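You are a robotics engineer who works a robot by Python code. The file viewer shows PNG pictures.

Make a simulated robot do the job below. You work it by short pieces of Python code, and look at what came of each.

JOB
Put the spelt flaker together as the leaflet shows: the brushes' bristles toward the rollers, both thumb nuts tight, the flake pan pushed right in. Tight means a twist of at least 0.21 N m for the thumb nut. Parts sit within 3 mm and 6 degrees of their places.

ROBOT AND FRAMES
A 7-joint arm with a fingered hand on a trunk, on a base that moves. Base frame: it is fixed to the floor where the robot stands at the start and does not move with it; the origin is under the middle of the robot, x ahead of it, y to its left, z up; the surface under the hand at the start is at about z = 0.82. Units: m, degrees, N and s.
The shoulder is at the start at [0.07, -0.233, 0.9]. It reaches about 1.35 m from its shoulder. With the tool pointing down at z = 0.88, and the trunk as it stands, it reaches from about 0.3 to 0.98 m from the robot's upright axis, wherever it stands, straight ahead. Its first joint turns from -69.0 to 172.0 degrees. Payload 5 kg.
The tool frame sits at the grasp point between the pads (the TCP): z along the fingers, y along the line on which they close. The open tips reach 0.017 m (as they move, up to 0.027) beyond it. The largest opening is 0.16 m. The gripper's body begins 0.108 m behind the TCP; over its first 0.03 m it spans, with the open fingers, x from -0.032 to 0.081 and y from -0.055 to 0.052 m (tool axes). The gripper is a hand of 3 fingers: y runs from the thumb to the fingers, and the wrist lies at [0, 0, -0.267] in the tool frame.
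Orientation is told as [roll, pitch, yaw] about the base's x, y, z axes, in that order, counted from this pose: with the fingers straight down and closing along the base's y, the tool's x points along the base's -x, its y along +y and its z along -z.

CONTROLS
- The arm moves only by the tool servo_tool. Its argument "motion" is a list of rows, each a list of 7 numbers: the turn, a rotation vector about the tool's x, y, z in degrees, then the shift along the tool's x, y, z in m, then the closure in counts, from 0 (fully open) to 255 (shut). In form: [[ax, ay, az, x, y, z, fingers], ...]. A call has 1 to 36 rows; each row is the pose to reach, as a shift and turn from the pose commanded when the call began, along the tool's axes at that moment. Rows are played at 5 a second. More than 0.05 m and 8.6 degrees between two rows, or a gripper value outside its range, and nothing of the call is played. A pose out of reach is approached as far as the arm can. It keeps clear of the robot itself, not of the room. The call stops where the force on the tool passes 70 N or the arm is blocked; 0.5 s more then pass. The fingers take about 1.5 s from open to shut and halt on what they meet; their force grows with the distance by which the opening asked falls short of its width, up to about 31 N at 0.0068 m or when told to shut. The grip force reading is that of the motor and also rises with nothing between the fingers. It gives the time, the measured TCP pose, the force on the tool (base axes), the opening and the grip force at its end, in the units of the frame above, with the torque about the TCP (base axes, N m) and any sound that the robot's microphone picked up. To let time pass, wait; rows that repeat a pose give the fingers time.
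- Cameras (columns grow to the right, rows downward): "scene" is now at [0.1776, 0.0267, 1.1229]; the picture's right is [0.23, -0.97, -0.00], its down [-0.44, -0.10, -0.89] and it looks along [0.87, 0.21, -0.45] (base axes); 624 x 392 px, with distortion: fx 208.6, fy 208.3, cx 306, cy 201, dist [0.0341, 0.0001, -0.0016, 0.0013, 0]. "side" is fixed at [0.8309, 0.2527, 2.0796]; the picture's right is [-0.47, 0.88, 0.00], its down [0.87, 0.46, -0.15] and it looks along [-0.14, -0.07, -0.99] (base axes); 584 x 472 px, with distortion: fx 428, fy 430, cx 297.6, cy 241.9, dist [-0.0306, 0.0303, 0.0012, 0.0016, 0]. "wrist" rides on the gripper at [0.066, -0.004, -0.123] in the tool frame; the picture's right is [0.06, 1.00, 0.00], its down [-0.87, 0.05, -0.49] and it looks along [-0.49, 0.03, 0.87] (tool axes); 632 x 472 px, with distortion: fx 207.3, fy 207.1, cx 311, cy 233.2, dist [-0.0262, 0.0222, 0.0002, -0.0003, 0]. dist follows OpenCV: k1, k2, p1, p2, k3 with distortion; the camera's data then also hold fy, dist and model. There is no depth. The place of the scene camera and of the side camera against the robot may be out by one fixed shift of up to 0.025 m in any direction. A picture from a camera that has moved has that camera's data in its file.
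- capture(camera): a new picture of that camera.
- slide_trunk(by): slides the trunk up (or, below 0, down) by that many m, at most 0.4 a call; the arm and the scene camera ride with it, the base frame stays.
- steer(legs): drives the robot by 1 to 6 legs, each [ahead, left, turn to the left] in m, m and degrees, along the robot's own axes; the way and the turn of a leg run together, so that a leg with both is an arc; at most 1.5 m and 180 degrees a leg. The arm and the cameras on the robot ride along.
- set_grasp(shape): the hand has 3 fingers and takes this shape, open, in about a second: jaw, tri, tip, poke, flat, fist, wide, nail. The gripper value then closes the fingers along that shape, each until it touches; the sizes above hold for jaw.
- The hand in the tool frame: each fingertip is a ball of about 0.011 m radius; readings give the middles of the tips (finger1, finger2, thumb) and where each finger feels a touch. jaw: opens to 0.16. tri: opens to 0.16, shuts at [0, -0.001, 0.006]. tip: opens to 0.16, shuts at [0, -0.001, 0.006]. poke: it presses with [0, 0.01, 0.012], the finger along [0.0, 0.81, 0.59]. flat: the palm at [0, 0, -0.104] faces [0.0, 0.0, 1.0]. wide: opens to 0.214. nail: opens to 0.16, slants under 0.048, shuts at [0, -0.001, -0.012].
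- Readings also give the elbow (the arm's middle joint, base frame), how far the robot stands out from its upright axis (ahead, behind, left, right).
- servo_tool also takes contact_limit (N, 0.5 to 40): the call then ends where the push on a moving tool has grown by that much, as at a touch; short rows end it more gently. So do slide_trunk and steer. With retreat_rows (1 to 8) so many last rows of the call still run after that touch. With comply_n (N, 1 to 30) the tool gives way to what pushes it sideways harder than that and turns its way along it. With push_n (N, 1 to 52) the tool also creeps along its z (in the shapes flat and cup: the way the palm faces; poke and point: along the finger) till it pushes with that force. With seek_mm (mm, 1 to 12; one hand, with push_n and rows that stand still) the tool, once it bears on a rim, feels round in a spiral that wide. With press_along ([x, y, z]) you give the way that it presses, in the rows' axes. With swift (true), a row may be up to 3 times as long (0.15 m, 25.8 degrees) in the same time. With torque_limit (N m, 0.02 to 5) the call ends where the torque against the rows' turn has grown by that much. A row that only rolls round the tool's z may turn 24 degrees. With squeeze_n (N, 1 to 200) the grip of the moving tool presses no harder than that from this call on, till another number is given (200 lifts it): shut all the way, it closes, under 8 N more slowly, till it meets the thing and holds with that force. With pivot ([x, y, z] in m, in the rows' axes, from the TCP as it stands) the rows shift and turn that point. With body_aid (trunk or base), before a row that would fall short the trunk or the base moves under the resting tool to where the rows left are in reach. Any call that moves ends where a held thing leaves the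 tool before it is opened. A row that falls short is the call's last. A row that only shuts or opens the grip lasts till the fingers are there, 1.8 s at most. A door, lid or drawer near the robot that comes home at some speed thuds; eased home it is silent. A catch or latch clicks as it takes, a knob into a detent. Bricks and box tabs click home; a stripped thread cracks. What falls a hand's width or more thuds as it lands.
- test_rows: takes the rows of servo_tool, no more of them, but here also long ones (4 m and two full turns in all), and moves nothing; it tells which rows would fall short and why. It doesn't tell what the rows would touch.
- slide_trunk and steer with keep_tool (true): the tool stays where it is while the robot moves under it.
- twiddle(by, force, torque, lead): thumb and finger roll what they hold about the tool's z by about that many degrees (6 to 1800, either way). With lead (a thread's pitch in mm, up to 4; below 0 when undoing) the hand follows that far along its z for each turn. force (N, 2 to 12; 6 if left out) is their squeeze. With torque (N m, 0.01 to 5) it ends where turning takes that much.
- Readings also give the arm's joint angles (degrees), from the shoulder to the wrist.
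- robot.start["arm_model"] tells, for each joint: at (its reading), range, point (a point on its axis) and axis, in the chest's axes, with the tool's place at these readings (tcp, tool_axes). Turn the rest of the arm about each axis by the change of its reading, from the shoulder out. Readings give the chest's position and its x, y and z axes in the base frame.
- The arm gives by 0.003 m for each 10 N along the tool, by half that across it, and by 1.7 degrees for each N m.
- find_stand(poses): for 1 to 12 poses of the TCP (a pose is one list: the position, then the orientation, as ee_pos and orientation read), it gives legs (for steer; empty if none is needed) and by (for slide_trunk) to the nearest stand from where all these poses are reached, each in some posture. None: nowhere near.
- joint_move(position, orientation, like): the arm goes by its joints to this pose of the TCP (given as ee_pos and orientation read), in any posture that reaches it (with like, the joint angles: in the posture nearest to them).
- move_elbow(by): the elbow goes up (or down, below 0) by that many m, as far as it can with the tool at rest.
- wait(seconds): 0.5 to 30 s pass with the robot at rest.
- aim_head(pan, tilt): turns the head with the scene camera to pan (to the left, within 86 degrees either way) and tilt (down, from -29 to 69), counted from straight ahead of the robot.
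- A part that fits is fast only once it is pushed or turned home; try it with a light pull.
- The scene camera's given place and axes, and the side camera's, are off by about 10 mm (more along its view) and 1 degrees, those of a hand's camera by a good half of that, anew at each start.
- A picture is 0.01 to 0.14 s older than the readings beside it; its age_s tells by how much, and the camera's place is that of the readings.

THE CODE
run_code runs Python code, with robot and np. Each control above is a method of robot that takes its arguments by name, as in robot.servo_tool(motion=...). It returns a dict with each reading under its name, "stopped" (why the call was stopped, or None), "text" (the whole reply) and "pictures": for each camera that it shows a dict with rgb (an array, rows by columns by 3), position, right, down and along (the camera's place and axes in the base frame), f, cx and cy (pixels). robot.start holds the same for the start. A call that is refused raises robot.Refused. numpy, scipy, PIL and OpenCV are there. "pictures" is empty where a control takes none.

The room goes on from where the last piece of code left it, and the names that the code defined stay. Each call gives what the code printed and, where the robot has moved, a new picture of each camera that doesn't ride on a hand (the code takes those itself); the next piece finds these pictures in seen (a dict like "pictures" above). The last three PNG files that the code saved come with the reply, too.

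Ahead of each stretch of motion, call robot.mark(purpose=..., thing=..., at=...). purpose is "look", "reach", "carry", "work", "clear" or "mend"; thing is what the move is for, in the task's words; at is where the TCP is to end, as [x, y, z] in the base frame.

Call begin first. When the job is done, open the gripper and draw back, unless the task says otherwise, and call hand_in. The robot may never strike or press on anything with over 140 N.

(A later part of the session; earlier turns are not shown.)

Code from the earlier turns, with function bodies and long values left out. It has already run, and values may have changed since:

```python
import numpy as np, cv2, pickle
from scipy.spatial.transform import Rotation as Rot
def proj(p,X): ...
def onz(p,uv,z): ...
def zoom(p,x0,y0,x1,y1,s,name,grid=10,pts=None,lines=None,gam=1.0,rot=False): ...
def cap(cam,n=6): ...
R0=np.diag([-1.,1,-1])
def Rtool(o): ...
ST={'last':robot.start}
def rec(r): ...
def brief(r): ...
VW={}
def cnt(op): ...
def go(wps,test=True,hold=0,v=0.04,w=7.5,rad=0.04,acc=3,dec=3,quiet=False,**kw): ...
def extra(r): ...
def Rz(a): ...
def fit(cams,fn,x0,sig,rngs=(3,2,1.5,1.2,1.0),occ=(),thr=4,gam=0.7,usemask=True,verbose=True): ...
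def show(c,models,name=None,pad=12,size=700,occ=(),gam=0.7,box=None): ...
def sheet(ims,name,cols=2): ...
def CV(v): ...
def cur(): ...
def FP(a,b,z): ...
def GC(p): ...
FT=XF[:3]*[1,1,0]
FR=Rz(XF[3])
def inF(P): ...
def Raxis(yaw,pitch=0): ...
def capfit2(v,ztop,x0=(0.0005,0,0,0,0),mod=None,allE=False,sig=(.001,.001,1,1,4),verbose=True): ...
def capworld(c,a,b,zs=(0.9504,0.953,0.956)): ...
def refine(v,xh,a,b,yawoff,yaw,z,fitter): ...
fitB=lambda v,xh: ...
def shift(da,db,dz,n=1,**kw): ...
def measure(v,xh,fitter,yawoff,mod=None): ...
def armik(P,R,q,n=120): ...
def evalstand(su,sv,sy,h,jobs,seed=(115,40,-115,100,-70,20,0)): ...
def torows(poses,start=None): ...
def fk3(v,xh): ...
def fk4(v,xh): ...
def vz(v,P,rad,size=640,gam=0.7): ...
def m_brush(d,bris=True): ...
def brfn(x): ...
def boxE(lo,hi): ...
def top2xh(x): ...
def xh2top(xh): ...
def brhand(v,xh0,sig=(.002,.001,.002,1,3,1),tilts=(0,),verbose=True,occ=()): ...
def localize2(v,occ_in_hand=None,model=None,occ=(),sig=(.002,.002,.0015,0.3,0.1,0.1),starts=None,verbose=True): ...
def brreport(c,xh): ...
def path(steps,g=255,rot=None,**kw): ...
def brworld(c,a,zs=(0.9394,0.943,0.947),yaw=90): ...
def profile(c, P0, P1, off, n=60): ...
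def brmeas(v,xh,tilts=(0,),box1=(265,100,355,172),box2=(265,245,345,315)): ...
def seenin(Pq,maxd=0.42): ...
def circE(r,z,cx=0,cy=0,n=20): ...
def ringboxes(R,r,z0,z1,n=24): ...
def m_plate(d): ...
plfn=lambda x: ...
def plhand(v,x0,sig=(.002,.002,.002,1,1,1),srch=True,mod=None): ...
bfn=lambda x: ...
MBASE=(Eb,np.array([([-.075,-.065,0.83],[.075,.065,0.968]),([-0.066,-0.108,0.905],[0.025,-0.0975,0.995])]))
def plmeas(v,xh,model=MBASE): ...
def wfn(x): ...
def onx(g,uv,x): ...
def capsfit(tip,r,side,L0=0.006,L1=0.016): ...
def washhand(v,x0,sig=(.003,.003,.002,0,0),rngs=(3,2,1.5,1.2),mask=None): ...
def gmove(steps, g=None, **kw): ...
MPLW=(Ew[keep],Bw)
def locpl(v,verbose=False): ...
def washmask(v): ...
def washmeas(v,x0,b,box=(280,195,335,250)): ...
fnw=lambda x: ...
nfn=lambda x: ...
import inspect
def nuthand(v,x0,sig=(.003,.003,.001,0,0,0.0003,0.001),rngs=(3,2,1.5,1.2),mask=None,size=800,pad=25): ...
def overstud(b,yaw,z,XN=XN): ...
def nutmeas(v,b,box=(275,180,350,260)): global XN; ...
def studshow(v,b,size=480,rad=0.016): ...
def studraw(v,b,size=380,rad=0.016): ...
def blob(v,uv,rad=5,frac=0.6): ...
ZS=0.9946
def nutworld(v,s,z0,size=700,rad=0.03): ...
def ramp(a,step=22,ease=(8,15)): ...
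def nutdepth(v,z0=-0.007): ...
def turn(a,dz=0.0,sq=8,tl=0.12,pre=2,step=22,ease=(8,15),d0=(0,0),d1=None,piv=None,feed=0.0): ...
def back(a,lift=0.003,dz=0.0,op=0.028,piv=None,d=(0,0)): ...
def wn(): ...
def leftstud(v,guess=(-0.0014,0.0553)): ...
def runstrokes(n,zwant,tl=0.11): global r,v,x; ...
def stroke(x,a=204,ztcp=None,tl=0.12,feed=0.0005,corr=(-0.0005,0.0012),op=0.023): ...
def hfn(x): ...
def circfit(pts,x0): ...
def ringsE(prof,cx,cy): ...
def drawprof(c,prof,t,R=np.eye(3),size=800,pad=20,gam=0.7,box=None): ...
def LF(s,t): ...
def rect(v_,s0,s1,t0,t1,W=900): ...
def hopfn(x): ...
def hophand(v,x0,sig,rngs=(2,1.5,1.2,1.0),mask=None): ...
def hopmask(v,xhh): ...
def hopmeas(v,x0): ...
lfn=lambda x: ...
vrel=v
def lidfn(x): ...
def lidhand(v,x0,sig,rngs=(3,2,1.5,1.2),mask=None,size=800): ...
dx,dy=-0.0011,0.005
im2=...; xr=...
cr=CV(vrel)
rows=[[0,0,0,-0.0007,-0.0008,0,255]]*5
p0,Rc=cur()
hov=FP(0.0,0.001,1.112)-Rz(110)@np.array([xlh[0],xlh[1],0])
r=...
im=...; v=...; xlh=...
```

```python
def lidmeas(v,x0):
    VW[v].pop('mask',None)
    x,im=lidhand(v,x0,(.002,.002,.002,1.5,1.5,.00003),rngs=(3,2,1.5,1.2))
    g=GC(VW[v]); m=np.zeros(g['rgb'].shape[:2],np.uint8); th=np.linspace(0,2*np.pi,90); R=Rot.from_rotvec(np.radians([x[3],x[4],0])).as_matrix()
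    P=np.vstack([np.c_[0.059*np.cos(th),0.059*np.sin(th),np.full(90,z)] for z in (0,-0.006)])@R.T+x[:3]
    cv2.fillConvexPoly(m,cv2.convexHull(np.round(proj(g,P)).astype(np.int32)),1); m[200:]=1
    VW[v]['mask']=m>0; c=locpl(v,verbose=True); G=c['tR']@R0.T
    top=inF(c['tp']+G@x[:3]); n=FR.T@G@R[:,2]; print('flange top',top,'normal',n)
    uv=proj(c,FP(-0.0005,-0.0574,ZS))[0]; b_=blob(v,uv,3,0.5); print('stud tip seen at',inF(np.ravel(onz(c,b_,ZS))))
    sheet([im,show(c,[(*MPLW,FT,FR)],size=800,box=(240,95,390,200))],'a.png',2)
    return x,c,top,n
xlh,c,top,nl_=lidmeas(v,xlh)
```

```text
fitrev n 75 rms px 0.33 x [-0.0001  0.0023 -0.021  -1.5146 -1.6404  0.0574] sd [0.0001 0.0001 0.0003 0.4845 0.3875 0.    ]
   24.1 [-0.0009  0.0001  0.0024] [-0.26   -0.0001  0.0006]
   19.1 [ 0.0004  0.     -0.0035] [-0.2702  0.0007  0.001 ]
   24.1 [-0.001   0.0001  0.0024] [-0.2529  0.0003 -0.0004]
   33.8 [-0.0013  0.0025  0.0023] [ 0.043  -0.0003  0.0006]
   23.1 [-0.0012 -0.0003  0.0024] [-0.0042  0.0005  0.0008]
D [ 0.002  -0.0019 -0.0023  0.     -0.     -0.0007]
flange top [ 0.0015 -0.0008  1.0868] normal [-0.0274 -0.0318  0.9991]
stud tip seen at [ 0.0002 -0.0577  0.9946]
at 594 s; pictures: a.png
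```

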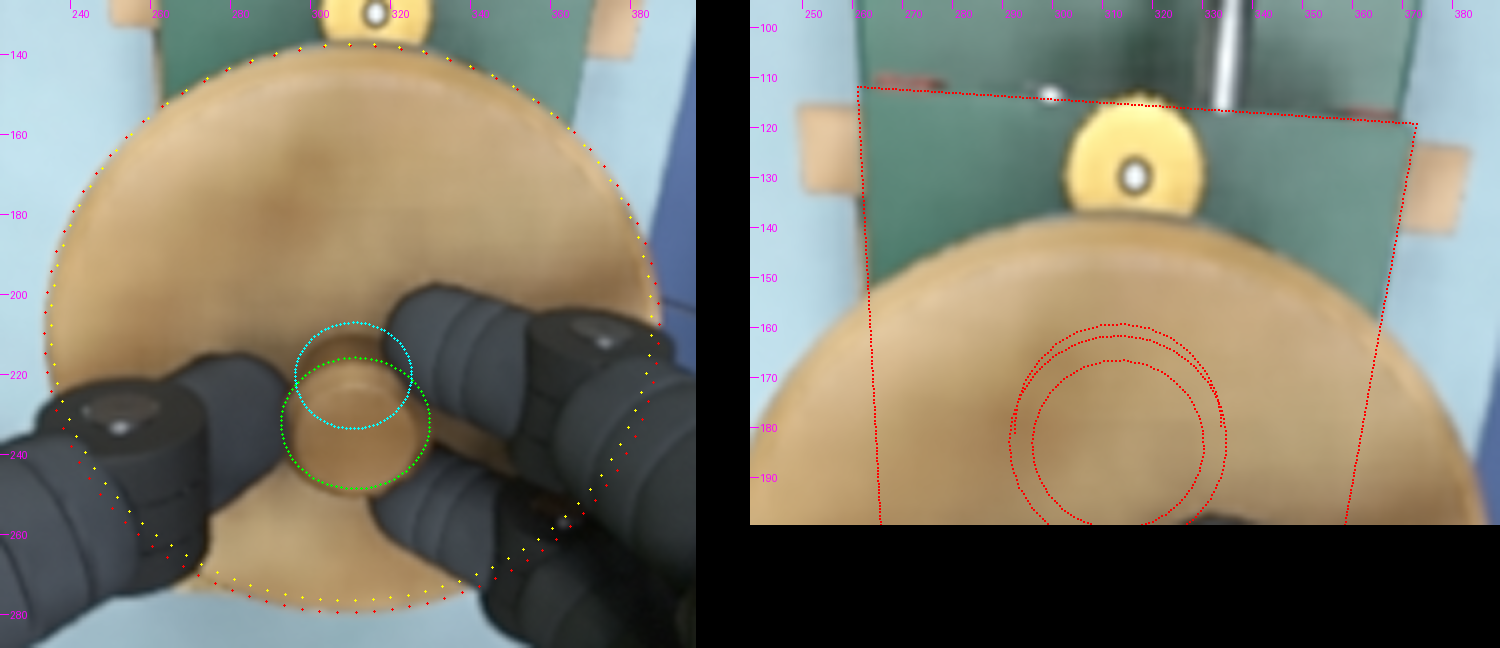

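```python
da,db=-0.0014,0.0001
r=path([(da*0.7,db,-0.003)]+[(da,db,-z) for z in (0.007,0.011,0.014,0.017,0.020,0.023,0.026)],contact_limit=3); extra(r)
v=wn(); xlh,c,top,nl_=lidmeas(v,xlh)
ps=cap('scene',8); zoom(ps,360,250,460,350,8,'b.png',gam=0.7)
```

```text
t 596.6 pos [0.518, 0.186, 1.0885] ori [0.0, -0.1, 109.8] F [0.6, -0.5, 0.4] M [-0.02, -0.01, 0.01] open 0.0153 grip 15.1 stop: stopped in row 8: the force on the tool changed by as much as was asked; the commanded pose now lies on the row's line, as far along as the tool got
   F in frame [ 0.3928 -0.675   0.4   ] M [-0.0222 -0.0026  0.01  ]
    fingertips: [[0.015, 0.0162, 0.0063], [-0.0155, 0.0158, 0.0061], [-0.0005, -0.0184, 0.0041]]
    touch: [[0.0085, 0.0115, 0.0047], [-0.0102, 0.0102, 0.0047], [0.0002, -0.0101, 0.003]]
    joint angles: [130.0, 34.0, -113.2, 131.4, -68.7, 24.5, -3.6]
    joints allow a turn about the tool's z of: [170.0, -170.0]
    stopped in row 8: the force on the tool changed by as much as was asked; the commanded pose now lies on the row's line, as far along as the tool got
fitrev n 81 rms px 0.26 x [-0.0005  0.0025 -0.0209 -0.7808 -0.688   0.0574] sd [0.0001 0.0001 0.0003 0.44   0.3514 0.    ]
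   34.6 [-0.0004  0.0016  0.0025] [0.0495 0.     0.0003]
   34.1 [-0.0001  0.0016  0.0014] [0.0523 0.0002 0.0008]
   34.6 [-0.0004  0.0016  0.0025] [ 0.053   0.0002 -0.0006]
   34.6 [-0.0004  0.0016  0.0025] [ 0.0498 -0.0007 -0.    ]
   25.4 [-0.0001 -0.0007  0.0025] [-0.2602  0.0001  0.0001]
D [ 0.0009 -0.0014 -0.0025 -0.      0.     -0.0009]
flange top [-0.0012  0.      1.0652] normal [-0.0129 -0.0139  0.9998]
stud tip seen at [-0.     -0.0575  0.9946]
b.png origin 360 250 scale 8 (u=x0+X/s-.5)
at 597 s; pictures: scene, side, a.png, b.png
```

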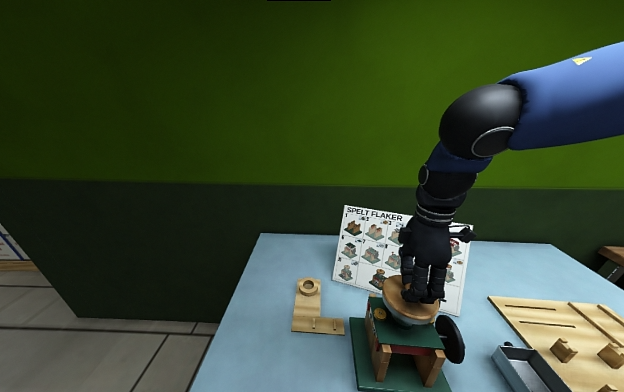

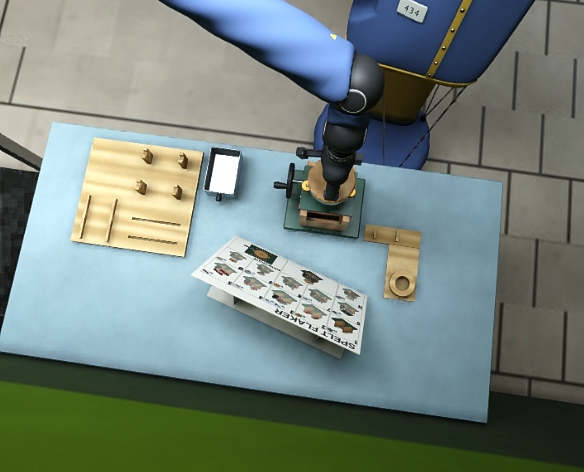

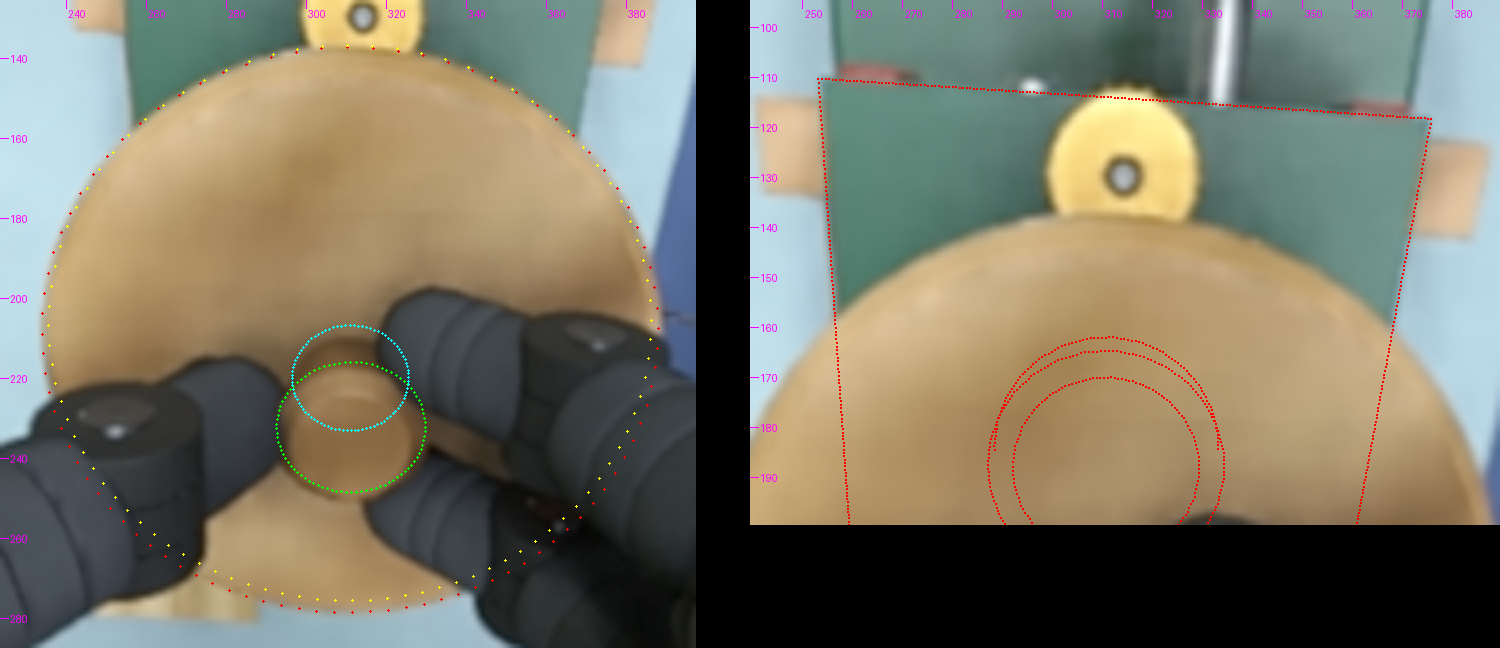

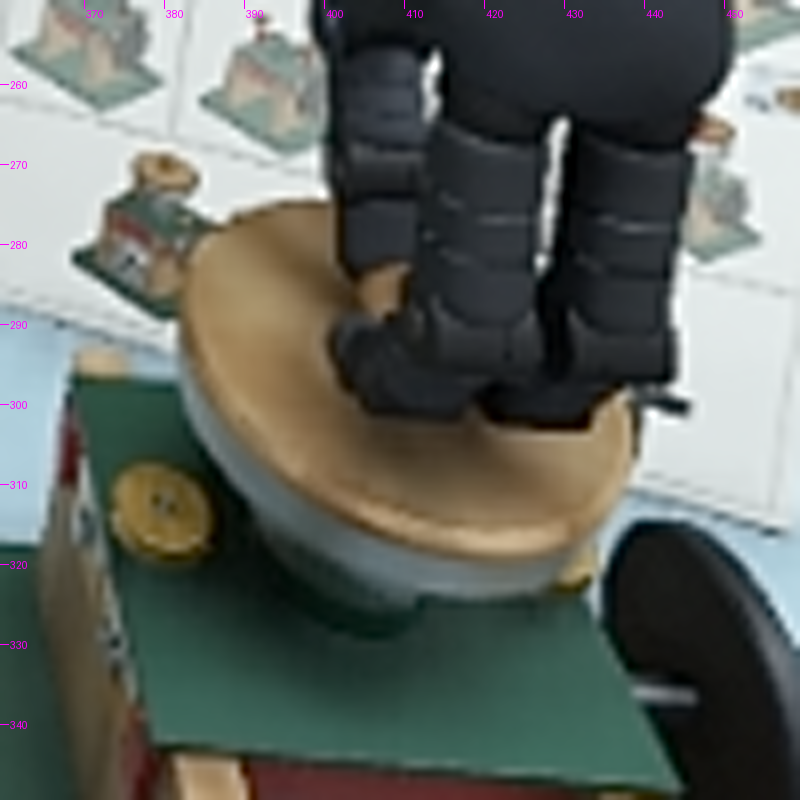

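```python
robot.mark(purpose='work',thing='lid',at=[0.518,0.186,1.088])
r=path([(0.0005,-0.0002,0)]*4,push_n=5); extra(r)
v=wn(); xlh,c,top,nl_=lidmeas(v,xlh)
PC=np.array([0.5812,-0.1216,0.86])
a=seenin(PC,0.33)
```

```text
t 597.6 pos [0.5185, 0.1862, 1.0881] ori [0.0, -0.1, 109.8] F [0.9, -1.3, 3.0] M [-0.08, 0.04, -0.03] open 0.0154 grip 15.1 stop: None
   F in frame [ 0.4012 -1.5294  3.    ] M [-0.0615  0.0649 -0.03  ]
    mean force: [0.05, -0.99, 3.62]
    fingertips: [[0.015, 0.0162, 0.0063], [-0.0155, 0.0158, 0.0061], [-0.0005, -0.0184, 0.0041]]
    touch: [[0.0095, 0.0113, 0.0062], [-0.0095, 0.0094, 0.0058], [-0.0002, -0.0095, 0.0022]]
    joint angles: [129.8, 34.0, -113.2, 131.3, -68.8, 24.4, -3.6]
    joints allow a turn about the tool's z of: [170.0, -170.0]
fitrev n 80 rms px 0.28 x [-0.0005  0.0025 -0.0206 -0.7966 -0.6346  0.0574] sd [0.0001 0.0001 0.0003 0.4422 0.3474 0.    ]
   34.7 [-0.0003  0.0017  0.0027] [0.0471 0.0002 0.0003]
   31.3 [ 0.0004  0.0017 -0.0001] [0.0577 0.001  0.0009]
   34.7 [-0.0003  0.0017  0.0027] [ 0.0501  0.0004 -0.0005]
   34.7 [-0.0003  0.0017  0.0027] [ 0.0476 -0.0005  0.0001]
   25.3 [-0.0001 -0.0006  0.0027] [-0.2154  0.0001  0.0002]
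D [ 0.0009 -0.0015 -0.0027 -0.     -0.     -0.0008]
flange top [-0.0008  0.      1.0649] normal [-0.0132 -0.0126  0.9998]
stud tip seen at [-0.0002 -0.0575  0.9946]
w27 [355. 312.] 0.329 [ 0.737 -0.326  1.066]
w28 [363. 348.] 0.298 [ 0.737 -0.326  1.012]
w29 [358. 327.] 0.315 [ 0.737 -0.327  1.042]
w33 [310. 310.] 0.325 [ 0.518 -0.41   0.995]
w34 [307. 341.] 0.297 [ 0.553 -0.398  0.964]
w35 [315. 338.] 0.3 [ 0.555 -0.398  0.973]
w36 [328. 329.] 0.312 [ 0.553 -0.399  0.998]
w37 [328. 329.] 0.312 [ 0.553 -0.399  0.998]
w38 [328. 329.] 0.312 [ 0.553 -0.399  0.998]
w42 [129. 185.] 0.203 [ 0.667 -0.01   1.006]
w43 [ 44. 211.] 0.179 [ 0.675 -0.007  0.96 ]
w44 [ 46. 209.] 0.181 [ 0.676 -0.006  0.963]
w78 [444. 372.] 0.322 [ 0.821 -0.296  0.987]
w78b [444. 372.] 0.322 [ 0.821 -0.296  0.987]
w79 [442. 372.] 0.322 [ 0.82  -0.297  0.986]
at 598 s; pictures: scene, side, a.png
```

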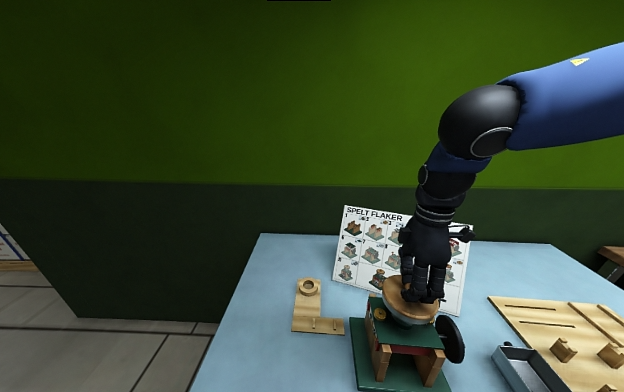

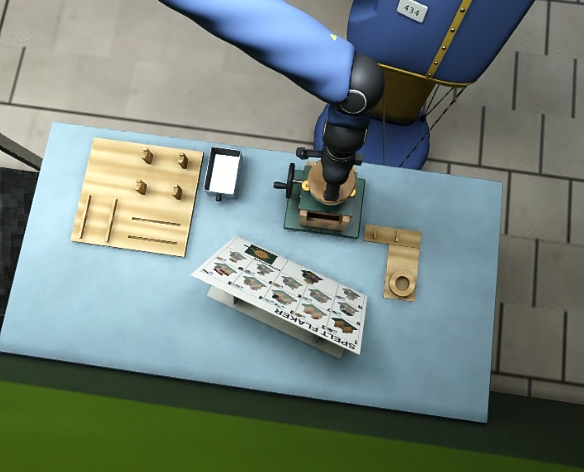

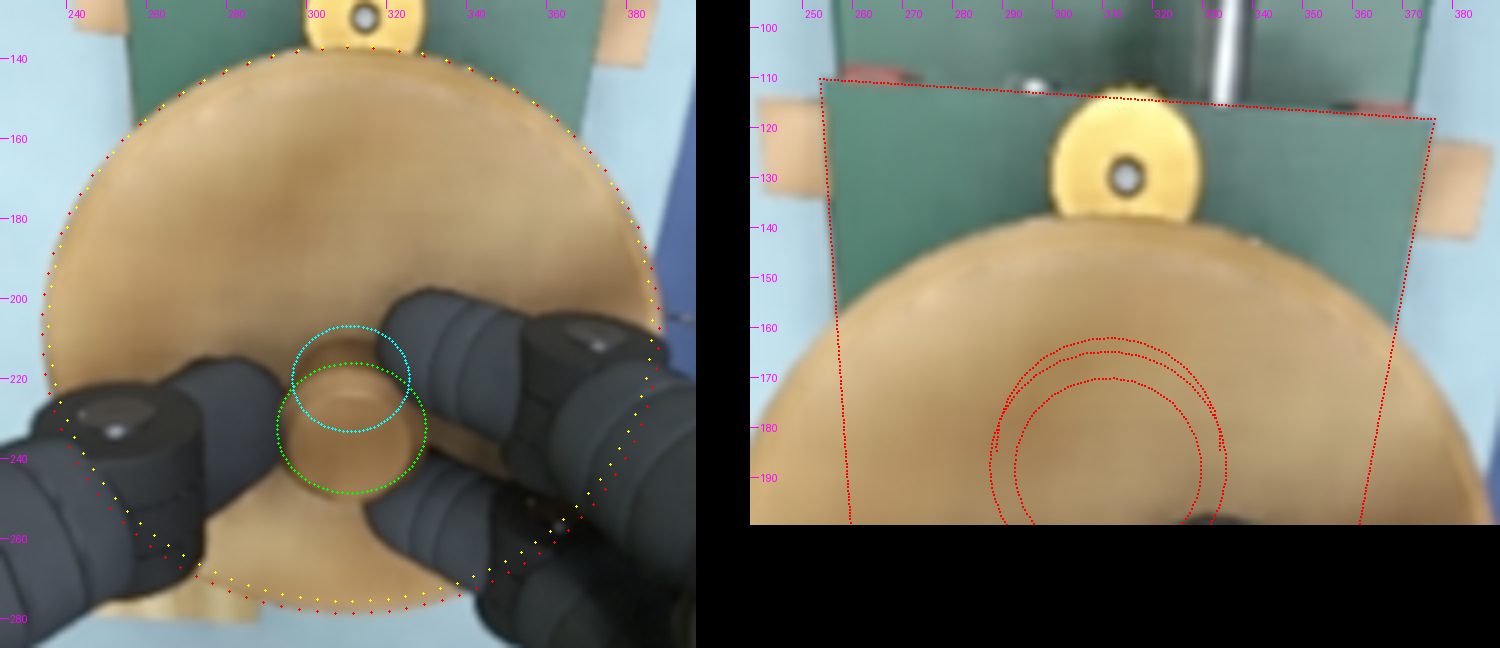

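```python
sheet([vz(v_,PC,0.10,size=620) for v_ in ['w27','w28','w34','w42','w78']]+[zoom(cap('scene',10),340,320,460,392,5,None,gam=0.6)],'a.png',3)
best=[]
for v_ in VW:
    c_=CV(v_); Pq=LF(0.3,0.17); d=Pq-c_['position']; uv=proj(c_,Pq)[0]
    if d@c_['along']>0 and 30<uv[0]<600 and 30<uv[1]<440:
        a=np.array(rect(v_,0.02,0.6,0.02,0.33,60)).astype(float).mean(2); fr=(a>150).mean()
        J=np.c_[proj(c_,LF(0.31,0.17))[0]-uv,proj(c_,LF(0.3,0.18))[0]-uv]
        if fr>0.62: best.append((round(np.linalg.svd(J)[1].min(),2),v_,round(fr,2)))
best.sort(key=lambda q:-q[0]); print(best[:10])
sheet([rect(v_,0.0,0.6,0.0,0.35,950) for _,v_,_ in best[:6]],'b.png',2)
```

```text
None origin 340 320 scale 5 (u=x0+X/s-.5)
[(np.float64(3.5), 'w108', np.float64(0.64)), (np.float64(3.48), 'w107', np.float64(0.66)), (np.float64(3.44), 'w31', np.float64(0.73)), (np.float64(3.44), 'w32', np.float64(0.71)), (np.float64(3.37), 'w173', np.float64(0.62)), (np.float64(3.37), 'w177', np.float64(0.62)), (np.float64(3.36), 'w181', np.float64(0.62)), (np.float64(3.36), 'w183', np.float64(0.7)), (np.float64(3.35), 'w178', np.float64(0.62)), (np.float64(3.35), 'w180', np.float64(0.62))]
at 598 s; pictures: a.png, b.png
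```

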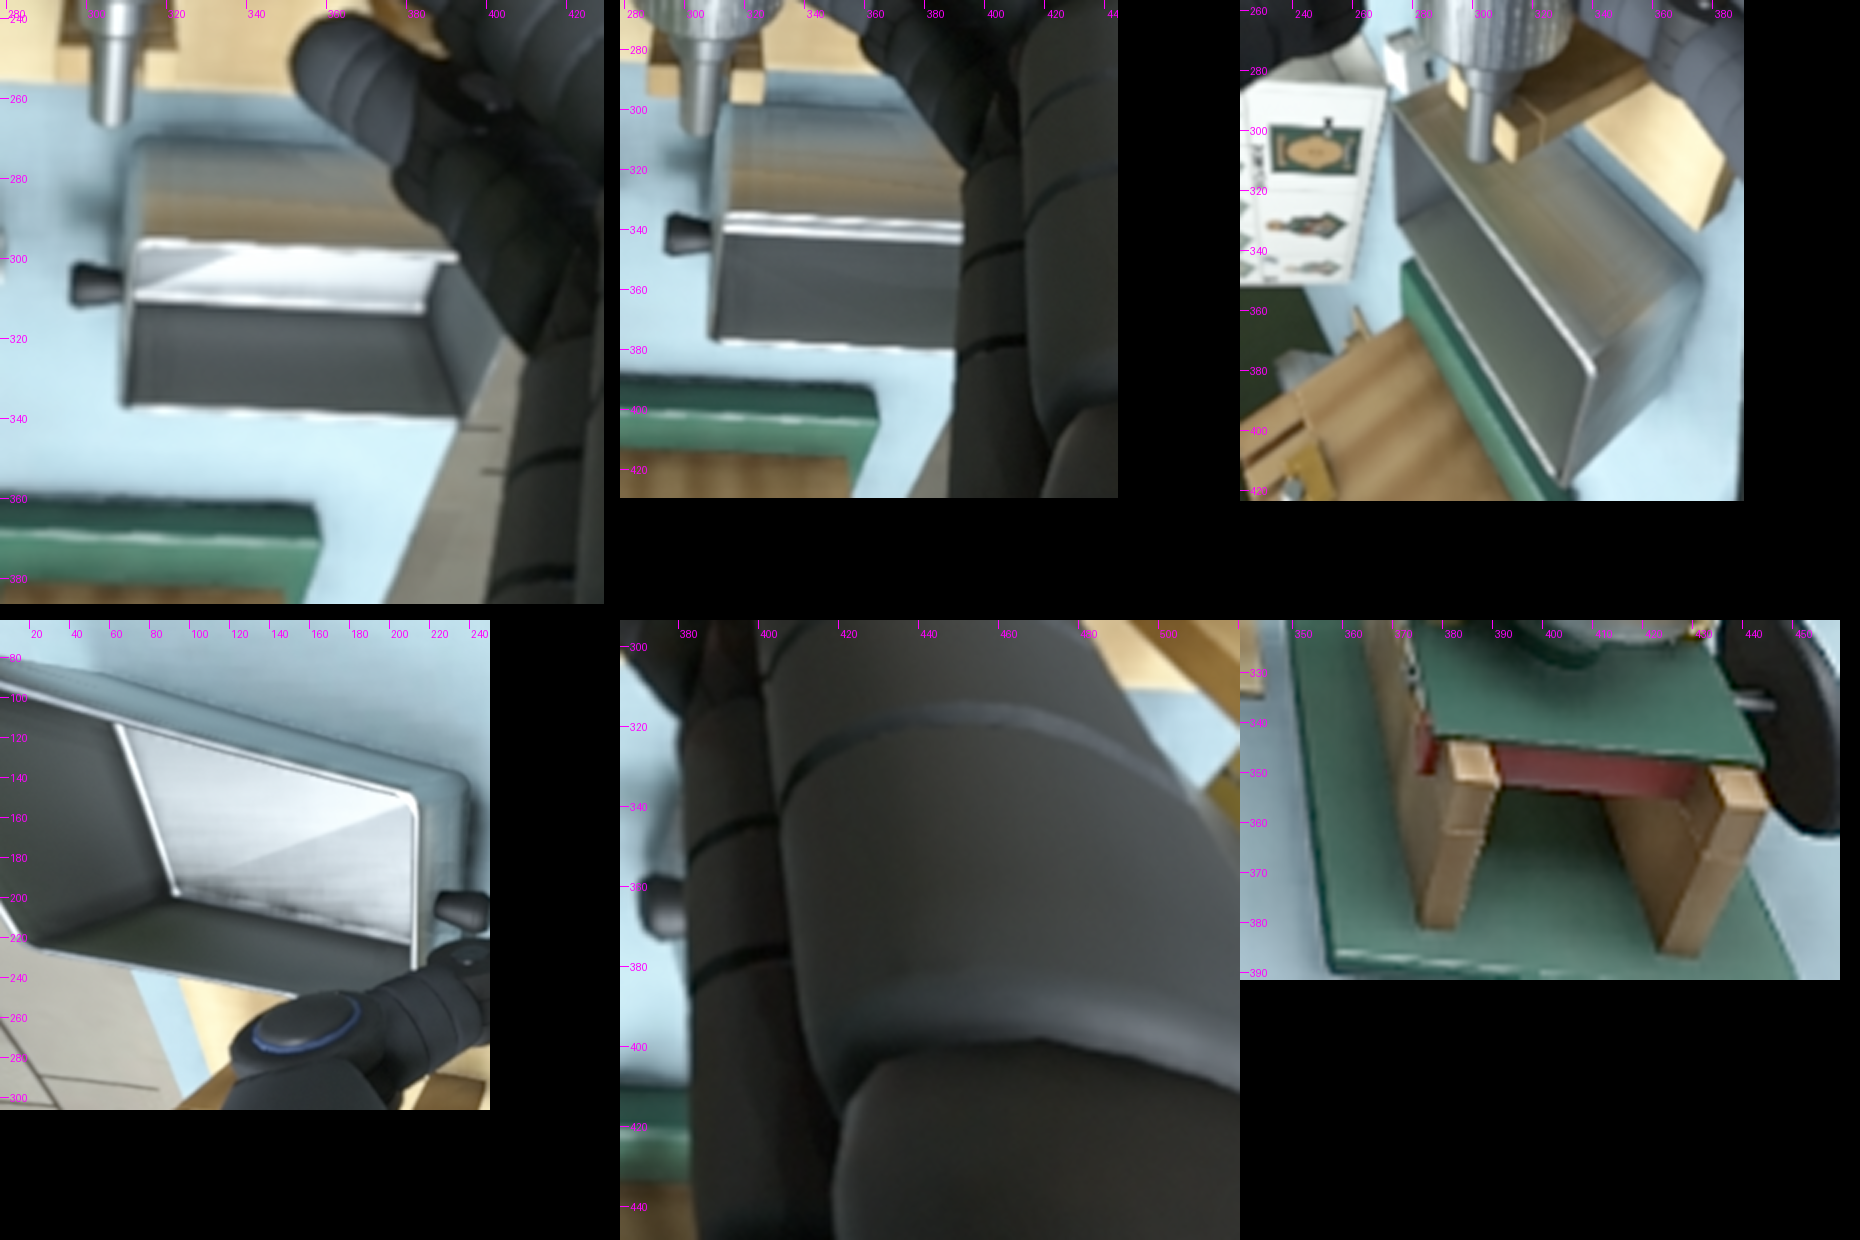

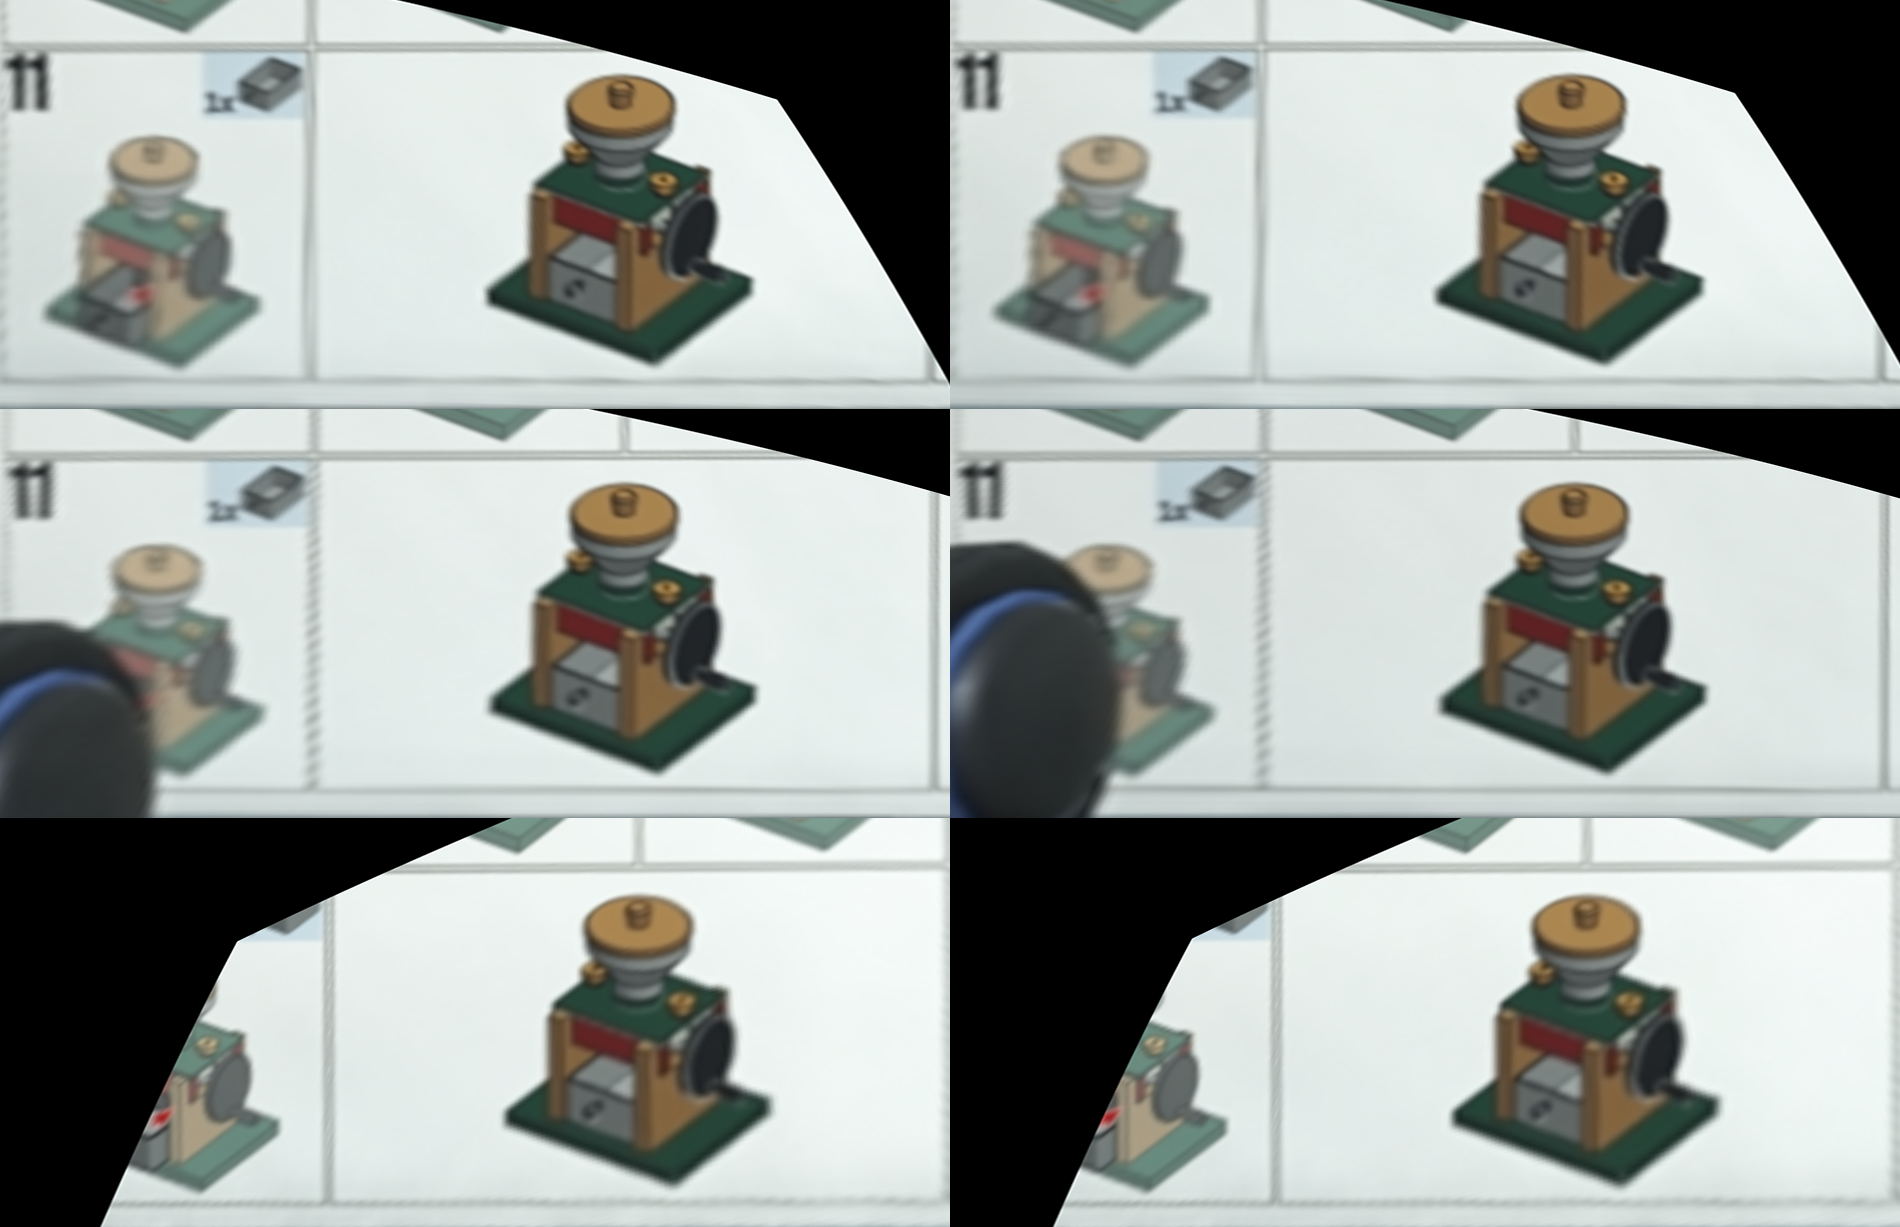

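```python
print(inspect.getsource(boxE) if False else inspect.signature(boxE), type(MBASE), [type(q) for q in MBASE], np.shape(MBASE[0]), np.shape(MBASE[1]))
print(MBASE[1], MPLW[1])
E=boxE(-1,1,-2,2,0,3) if len(inspect.signature(boxE).parameters)>=6 else None
print(None if E is None else np.shape(E))
x_,y_,hd=ST['last']['robot x, y, heading']
def Rtilt(yaw,t): return Raxis(Rz(yaw)@np.array([0,1.,0]),-t)@Rtool([0,0,yaw]) 
print(Rtool([0,-25,20])[:,2],Rtool([0,25,20])[:,2])
```

```text
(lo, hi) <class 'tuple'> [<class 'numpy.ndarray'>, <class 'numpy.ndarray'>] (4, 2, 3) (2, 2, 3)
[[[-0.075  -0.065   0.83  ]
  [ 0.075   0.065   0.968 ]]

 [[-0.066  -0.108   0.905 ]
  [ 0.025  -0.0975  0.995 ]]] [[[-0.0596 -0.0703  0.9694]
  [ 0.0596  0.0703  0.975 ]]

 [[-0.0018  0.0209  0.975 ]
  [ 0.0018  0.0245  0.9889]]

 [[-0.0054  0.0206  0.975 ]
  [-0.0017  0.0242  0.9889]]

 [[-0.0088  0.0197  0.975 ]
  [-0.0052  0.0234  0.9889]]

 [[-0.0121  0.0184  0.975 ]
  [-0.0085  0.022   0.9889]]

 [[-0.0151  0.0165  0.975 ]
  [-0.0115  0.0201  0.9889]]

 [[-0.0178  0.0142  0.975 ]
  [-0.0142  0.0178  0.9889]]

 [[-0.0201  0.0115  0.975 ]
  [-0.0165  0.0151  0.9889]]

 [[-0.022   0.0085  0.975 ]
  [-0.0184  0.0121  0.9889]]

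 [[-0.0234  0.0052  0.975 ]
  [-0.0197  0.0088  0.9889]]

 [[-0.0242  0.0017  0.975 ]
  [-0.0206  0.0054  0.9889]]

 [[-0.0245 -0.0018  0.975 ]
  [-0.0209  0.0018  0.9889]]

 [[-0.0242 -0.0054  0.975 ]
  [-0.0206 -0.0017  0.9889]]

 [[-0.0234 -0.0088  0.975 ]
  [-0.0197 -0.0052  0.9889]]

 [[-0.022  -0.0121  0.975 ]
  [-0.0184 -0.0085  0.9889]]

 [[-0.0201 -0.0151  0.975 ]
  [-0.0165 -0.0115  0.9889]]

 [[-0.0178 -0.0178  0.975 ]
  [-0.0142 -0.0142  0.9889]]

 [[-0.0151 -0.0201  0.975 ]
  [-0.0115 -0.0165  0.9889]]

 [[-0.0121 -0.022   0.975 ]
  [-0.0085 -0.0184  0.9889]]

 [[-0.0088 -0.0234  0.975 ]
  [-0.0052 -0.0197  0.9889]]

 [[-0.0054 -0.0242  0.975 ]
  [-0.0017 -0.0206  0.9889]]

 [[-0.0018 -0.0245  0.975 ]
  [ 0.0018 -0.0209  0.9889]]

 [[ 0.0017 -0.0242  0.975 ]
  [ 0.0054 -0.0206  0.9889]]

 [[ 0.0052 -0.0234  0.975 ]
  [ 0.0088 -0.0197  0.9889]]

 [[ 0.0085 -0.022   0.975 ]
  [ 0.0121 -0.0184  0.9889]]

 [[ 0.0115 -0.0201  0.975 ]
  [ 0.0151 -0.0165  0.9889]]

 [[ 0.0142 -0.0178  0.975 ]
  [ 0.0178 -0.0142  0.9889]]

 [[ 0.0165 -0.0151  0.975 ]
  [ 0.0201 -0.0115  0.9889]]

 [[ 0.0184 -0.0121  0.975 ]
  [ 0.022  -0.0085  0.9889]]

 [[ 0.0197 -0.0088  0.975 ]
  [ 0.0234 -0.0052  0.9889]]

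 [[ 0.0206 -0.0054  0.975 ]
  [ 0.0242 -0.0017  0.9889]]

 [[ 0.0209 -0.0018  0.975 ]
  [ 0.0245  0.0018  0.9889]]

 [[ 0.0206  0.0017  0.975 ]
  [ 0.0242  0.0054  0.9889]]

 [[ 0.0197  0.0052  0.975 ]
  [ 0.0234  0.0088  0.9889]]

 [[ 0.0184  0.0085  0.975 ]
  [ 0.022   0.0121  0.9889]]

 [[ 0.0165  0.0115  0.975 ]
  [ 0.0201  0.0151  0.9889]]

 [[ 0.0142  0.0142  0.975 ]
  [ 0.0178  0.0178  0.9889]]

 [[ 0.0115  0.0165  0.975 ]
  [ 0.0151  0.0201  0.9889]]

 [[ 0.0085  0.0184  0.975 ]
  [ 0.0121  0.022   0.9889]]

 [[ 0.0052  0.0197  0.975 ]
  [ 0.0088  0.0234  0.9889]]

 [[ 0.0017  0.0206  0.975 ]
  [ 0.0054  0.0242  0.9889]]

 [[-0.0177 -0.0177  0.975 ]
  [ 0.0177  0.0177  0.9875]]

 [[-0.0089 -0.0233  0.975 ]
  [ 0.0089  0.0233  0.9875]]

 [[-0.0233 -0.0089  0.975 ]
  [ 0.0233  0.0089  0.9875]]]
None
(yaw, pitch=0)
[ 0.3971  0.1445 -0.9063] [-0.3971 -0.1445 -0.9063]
at 598 s; pictures: none, as the robot has not moved
```

```python
def panM(L,W,H,t=0.0025,inner=True,bottom=True):
    l,w=L/2,W/2; k=0.005; E=[]
    lv=[(l,w,0)]+([(l-t,w-t,0)] if inner else [])+([(l,w,-H+0.001)] if bottom else [])
    for a,b,z in lv:
        for s in (-1,1):
            E.append([[-a+k,s*b,z],[a-k,s*b,z]]); E.append([[s*a,-b+k,z],[s*a,b-k,z]])
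    B=[[[-l,-w,-H],[l,-w+t,0]],[[-l,w-t,-H],[l,w,0]],[[-l,-w,-H],[-l+t,w,0]],[[l-t,-w,-H],[l,w,0]],[[-l,-w,-H],[l,w,-H+t]]]
    return np.array(E,float),np.array(B,float)
pfn=lambda x:(*panM(x[4],x[5],x[6],x[7]),np.array(x[:3]),Rz(x[3]))
cs=[CV(v_) for v_ in ['w27','w28','w34','w42','w43']]
for c_ in cs: c_.pop('mask',None)
xp=fit(cs,pfn,[0.5812,-0.1216,0.874,199.7,0.133,0.087,0.053,0.0025],(.003,.003,.002,1,.003,.003,.001,.0003),rngs=(3,2,1.5,1.2))
sheet([show(c_,[pfn(xp)],size=620) for c_ in cs],'a.png',3)
PU=Rz(xp[3])@np.array([1,0,0.]); gp=np.array(xp[:3])-PU*0.040
jobs={'pick':(np.r_[gp[:2],0.865],200),'pickh':(np.r_[gp[:2],0.93],200),'turn':([0.47,-0.13,0.93],110),'front':(FP(-0.205,0,0.89),20),'in':(FP(-0.12,0,0.887),20),'push0':(FP(-0.18,0,0.88),Rtool([0,-28,20])),'push1':(FP(-0.10,0,0.88),Rtool([0,-28,20])),'now':(FP(0,0,1.14),110)}
for st in [(-0.18,0.15,10.5,0.22),(-0.18,0.2,11.3,0.37),(-0.18,0.2,11.3,0.25),(-0.22,0.2,11.3,0.37),(-0.22,0.15,11.3,0.25)]: evalstand(*st,jobs)
```

```text
fit n 1766 rms px 0.44 x [  0.5818  -0.1215   0.8745 199.7224   0.1315   0.0888   0.0547   0.0023] sd [0.0001 0.     0.     0.0228 0.0002 0.0001 0.0001 0.    ]
-- (-0.18, 0.15, 10.5, 0.22)
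      pick [ 120   43 -125   98  -73   20 -138] err 0.000 margin 11 elb [ 0.33 -0.42  1.32]
     pickh [ 126   41 -128   97  -75   25 -139] err 0.000 margin 9 elb [ 0.32 -0.41  1.37]
      turn [ 132   51 -125  120  -77   21  -37] err 0.000 margin 7 elb [ 0.25 -0.5   1.36]
     front [ 124   29 -113  132  -66   19   91] err 0.000 margin 12 elb [ 0.35 -0.29  1.4 ]
        in [ 122   26 -115  120  -67   20   82] err 0.000 margin 17 elb [ 0.37 -0.27  1.39]
     push0 [ 125   26 -116  144  -67  -16  105] err 0.006 margin 0 elb [ 0.35 -0.27  1.41]
     push1 [ 121   28 -114  134  -67  -14   94] err 0.000 margin 10 elb [ 0.37 -0.28  1.37]
       now [ 141   16 -123   93  -71   47  -28] err 0.000 margin 13 elb [ 0.27 -0.19  1.54]
-- (-0.18, 0.2, 11.3, 0.37)
      pick [ 105   48 -120   94  -70    9 -144] err 0.000 margin 14 elb [ 0.33 -0.4   1.36]
     pickh [ 112   48 -123   95  -72   13 -143] err 0.000 margin 12 elb [ 0.32 -0.4   1.4 ]
      turn [ 115   59 -121  118  -76    7  -43] err 0.000 margin 8 elb [ 0.25 -0.49  1.39]
     front [ 108   34 -116  131  -68    1   85] err 0.000 margin 13 elb [ 0.39 -0.28  1.41]
        in [ 107   32 -116  120  -68    4   77] err 0.000 margin 16 elb [ 0.39 -0.26  1.4 ]
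     push0 [ 105   33 -120  142  -69  -37   96] err 0.000 margin 2 elb [ 0.4  -0.27  1.38]
     push1 [ 101   36 -114  132  -68  -33   84] err 0.000 margin 12 elb [ 0.39 -0.29  1.35]
       now [ 129   24 -121  102  -70   32  -25] err 0.000 margin 14 elb [ 0.32 -0.2   1.59]
-- (-0.18, 0.2, 11.3, 0.25)
      pick [ 117   47 -125   95  -74   17 -143] err 0.000 margin 10 elb [ 0.31 -0.39  1.32]
     pickh [ 124   45 -128   95  -75   22 -144] err 0.000 margin 9 elb [ 0.3  -0.39  1.37]
      turn [ 130   57 -127  118  -79   18  -43] err 0.000 margin 5 elb [ 0.23 -0.48  1.35]
     front [ 121   35 -115  133  -68   15   86] err 0.000 margin 11 elb [ 0.34 -0.29  1.39]
        in [ 120   32 -117  121  -68   16   78] err 0.000 margin 16 elb [ 0.36 -0.26  1.38]
     push0 [ 121   34 -117  144  -68  -21   99] err 0.019 margin 0 elb [ 0.35 -0.29  1.39]
     push1 [ 117   36 -115  135  -68  -19   88] err 0.000 margin 9 elb [ 0.36 -0.3   1.35]
       now [ 139   21 -124   96  -72   43  -30] err 0.000 margin 12 elb [ 0.27 -0.18  1.54]
-- (-0.22, 0.2, 11.3, 0.37)
      pick [ 104   44 -121   88  -70   11 -146] err 0.000 margin 14 elb [ 0.32 -0.38  1.36]
     pickh [ 111   44 -123   89  -72   15 -146] err 0.000 margin 12 elb [ 0.31 -0.38  1.41]
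      turn [ 114   56 -121  112  -75    8  -45] err 0.000 margin 9 elb [ 0.24 -0.47  1.39]
     front [ 108   33 -116  126  -68    3   81] err 0.000 margin 16 elb [ 0.35 -0.28  1.41]
        in [ 107   30 -116  114  -68    6   73] err 0.000 margin 16 elb [ 0.36 -0.25  1.4 ]
     push0 [ 103   35 -117  137  -69  -34   90] err 0.000 margin 7 elb [ 0.36 -0.3   1.37]
     push1 [ 100   36 -112  127  -67  -31   79] err 0.000 margin 17 elb [ 0.36 -0.3   1.34]
       now [ 128   21 -122   95  -70   33  -29] err 0.000 margin 14 elb [ 0.3  -0.19  1.58]
-- (-0.22, 0.15, 11.3, 0.25)
      pick [ 116   41 -124   92  -72   19 -140] err 0.000 margin 12 elb [ 0.32 -0.4   1.33]
     pickh [ 122   39 -127   92  -74   24 -141] err 0.000 margin 10 elb [ 0.31 -0.4   1.38]
      turn [ 127   50 -125  115  -76   19  -39] err 0.000 margin 8 elb [ 0.24 -0.49  1.37]
     front [ 120   28 -114  127  -67   16   87] err 0.000 margin 17 elb [ 0.34 -0.29  1.4 ]
        in [ 118   25 -116  115  -67   18   79] err 0.000 margin 17 elb [ 0.35 -0.26  1.39]
     push0 [ 120   27 -116  140  -67  -19  100] err 0.000 margin 4 elb [ 0.34 -0.28  1.4 ]
     push1 [ 116   29 -114  129  -67  -17   89] err 0.000 margin 15 elb [ 0.36 -0.29  1.36]
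       now [ 137   15 -124   89  -71   45  -30] err 0.000 margin 13 elb [ 0.26 -0.18  1.54]
at 598 s; pictures: a.png
```

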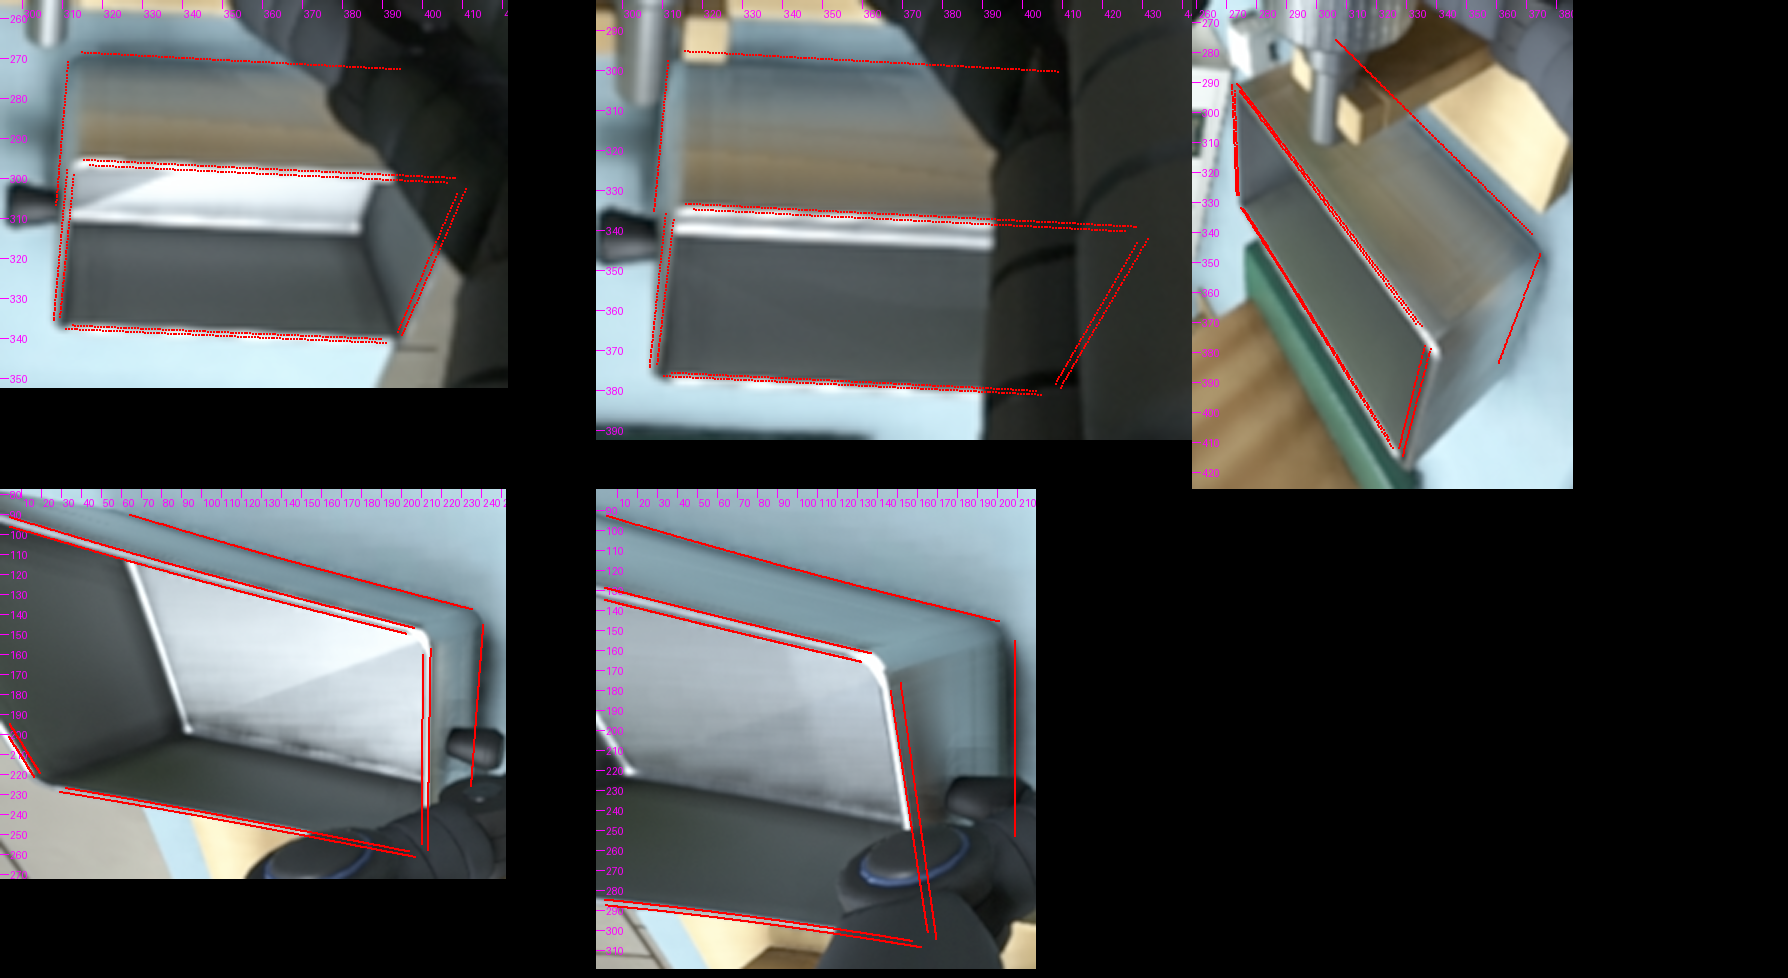

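```python
p0,Rc=cur(); up=p0+np.array([0,0,0.045])
robot.mark(purpose='clear',thing='lid',at=[float(q) for q in up])
r=gmove([(0,0,0.0003),(0,0,0.003),(0,0,0.014),(0,0,0.031),(0,0,0.045)],g=cnt(0.034))
v=wn(); x0=np.array(xlh); x0[2]-=0.045; x0[3:5]=0
VW[v].pop('mask',None); xl2,_=lidhand(v,x0,(.003,.003,.003,0.01,0.01,.00003),rngs=(5,3,2,1.5))
xl2,c,top,nl_=lidmeas(v,xl2)
ps=cap('scene',8); zoom(ps,350,250,470,370,7,'b.png',gam=0.7)
```

```text
t 600.5 pos [0.5185, 0.1851, 1.132] ori [-0.1, -0.2, 109.8] F [0.2, -0.3, 0.7] M [-0.01, -0.01, 0.0] open 0.0331 grip 0.0 stop: None
    fingertips: [[0.0151, 0.0269, 0.0064], [-0.0152, 0.0268, 0.0058], [0.0001, -0.0295, 0.0057]]
    joint angles: [133.3, 34.6, -111.6, 130.1, -70.4, 29.2, -5.0]
    joints allow a turn about the tool's z of: [170.0, -170.0]
fitrev n 85 rms px 0.28 x [ 0.0008  0.0021 -0.0639 -0.     -0.0001  0.0574] sd [0.0001 0.0001 0.0003 0.01   0.01   0.    ]
fitrev n 85 rms px 0.27 x [ 0.0008  0.0021 -0.0639 -0.0435 -0.142   0.0574] sd [0.0001 0.0001 0.0004 0.5747 0.4534 0.    ]
   33.8 [-0.0002  0.0019  0.0034] [-0.0264  0.0003  0.0003]
   33.8 [-0.0002  0.0019  0.0034] [-0.03    0.      0.0009]
   33.8 [-0.0002  0.0019  0.0033] [-0.0192  0.0004 -0.0008]
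   33.8 [-0.0002  0.0019  0.0033] [-0.0236 -0.0006 -0.0001]
   24.0 [-0.     -0.0008  0.0033] [-0.1708  0.0001  0.0001]
D [ 0.0008 -0.0017 -0.0033 -0.      0.      0.0003]
flange top [-0.0007  0.0001  1.065 ] normal [-0.002  -0.0065  1.    ]
stud tip seen at [-0.0002 -0.0576  0.9946]
b.png origin 350 250 scale 7 (u=x0+X/s-.5)
at 600 s; pictures: scene, side, a.png, b.png
```

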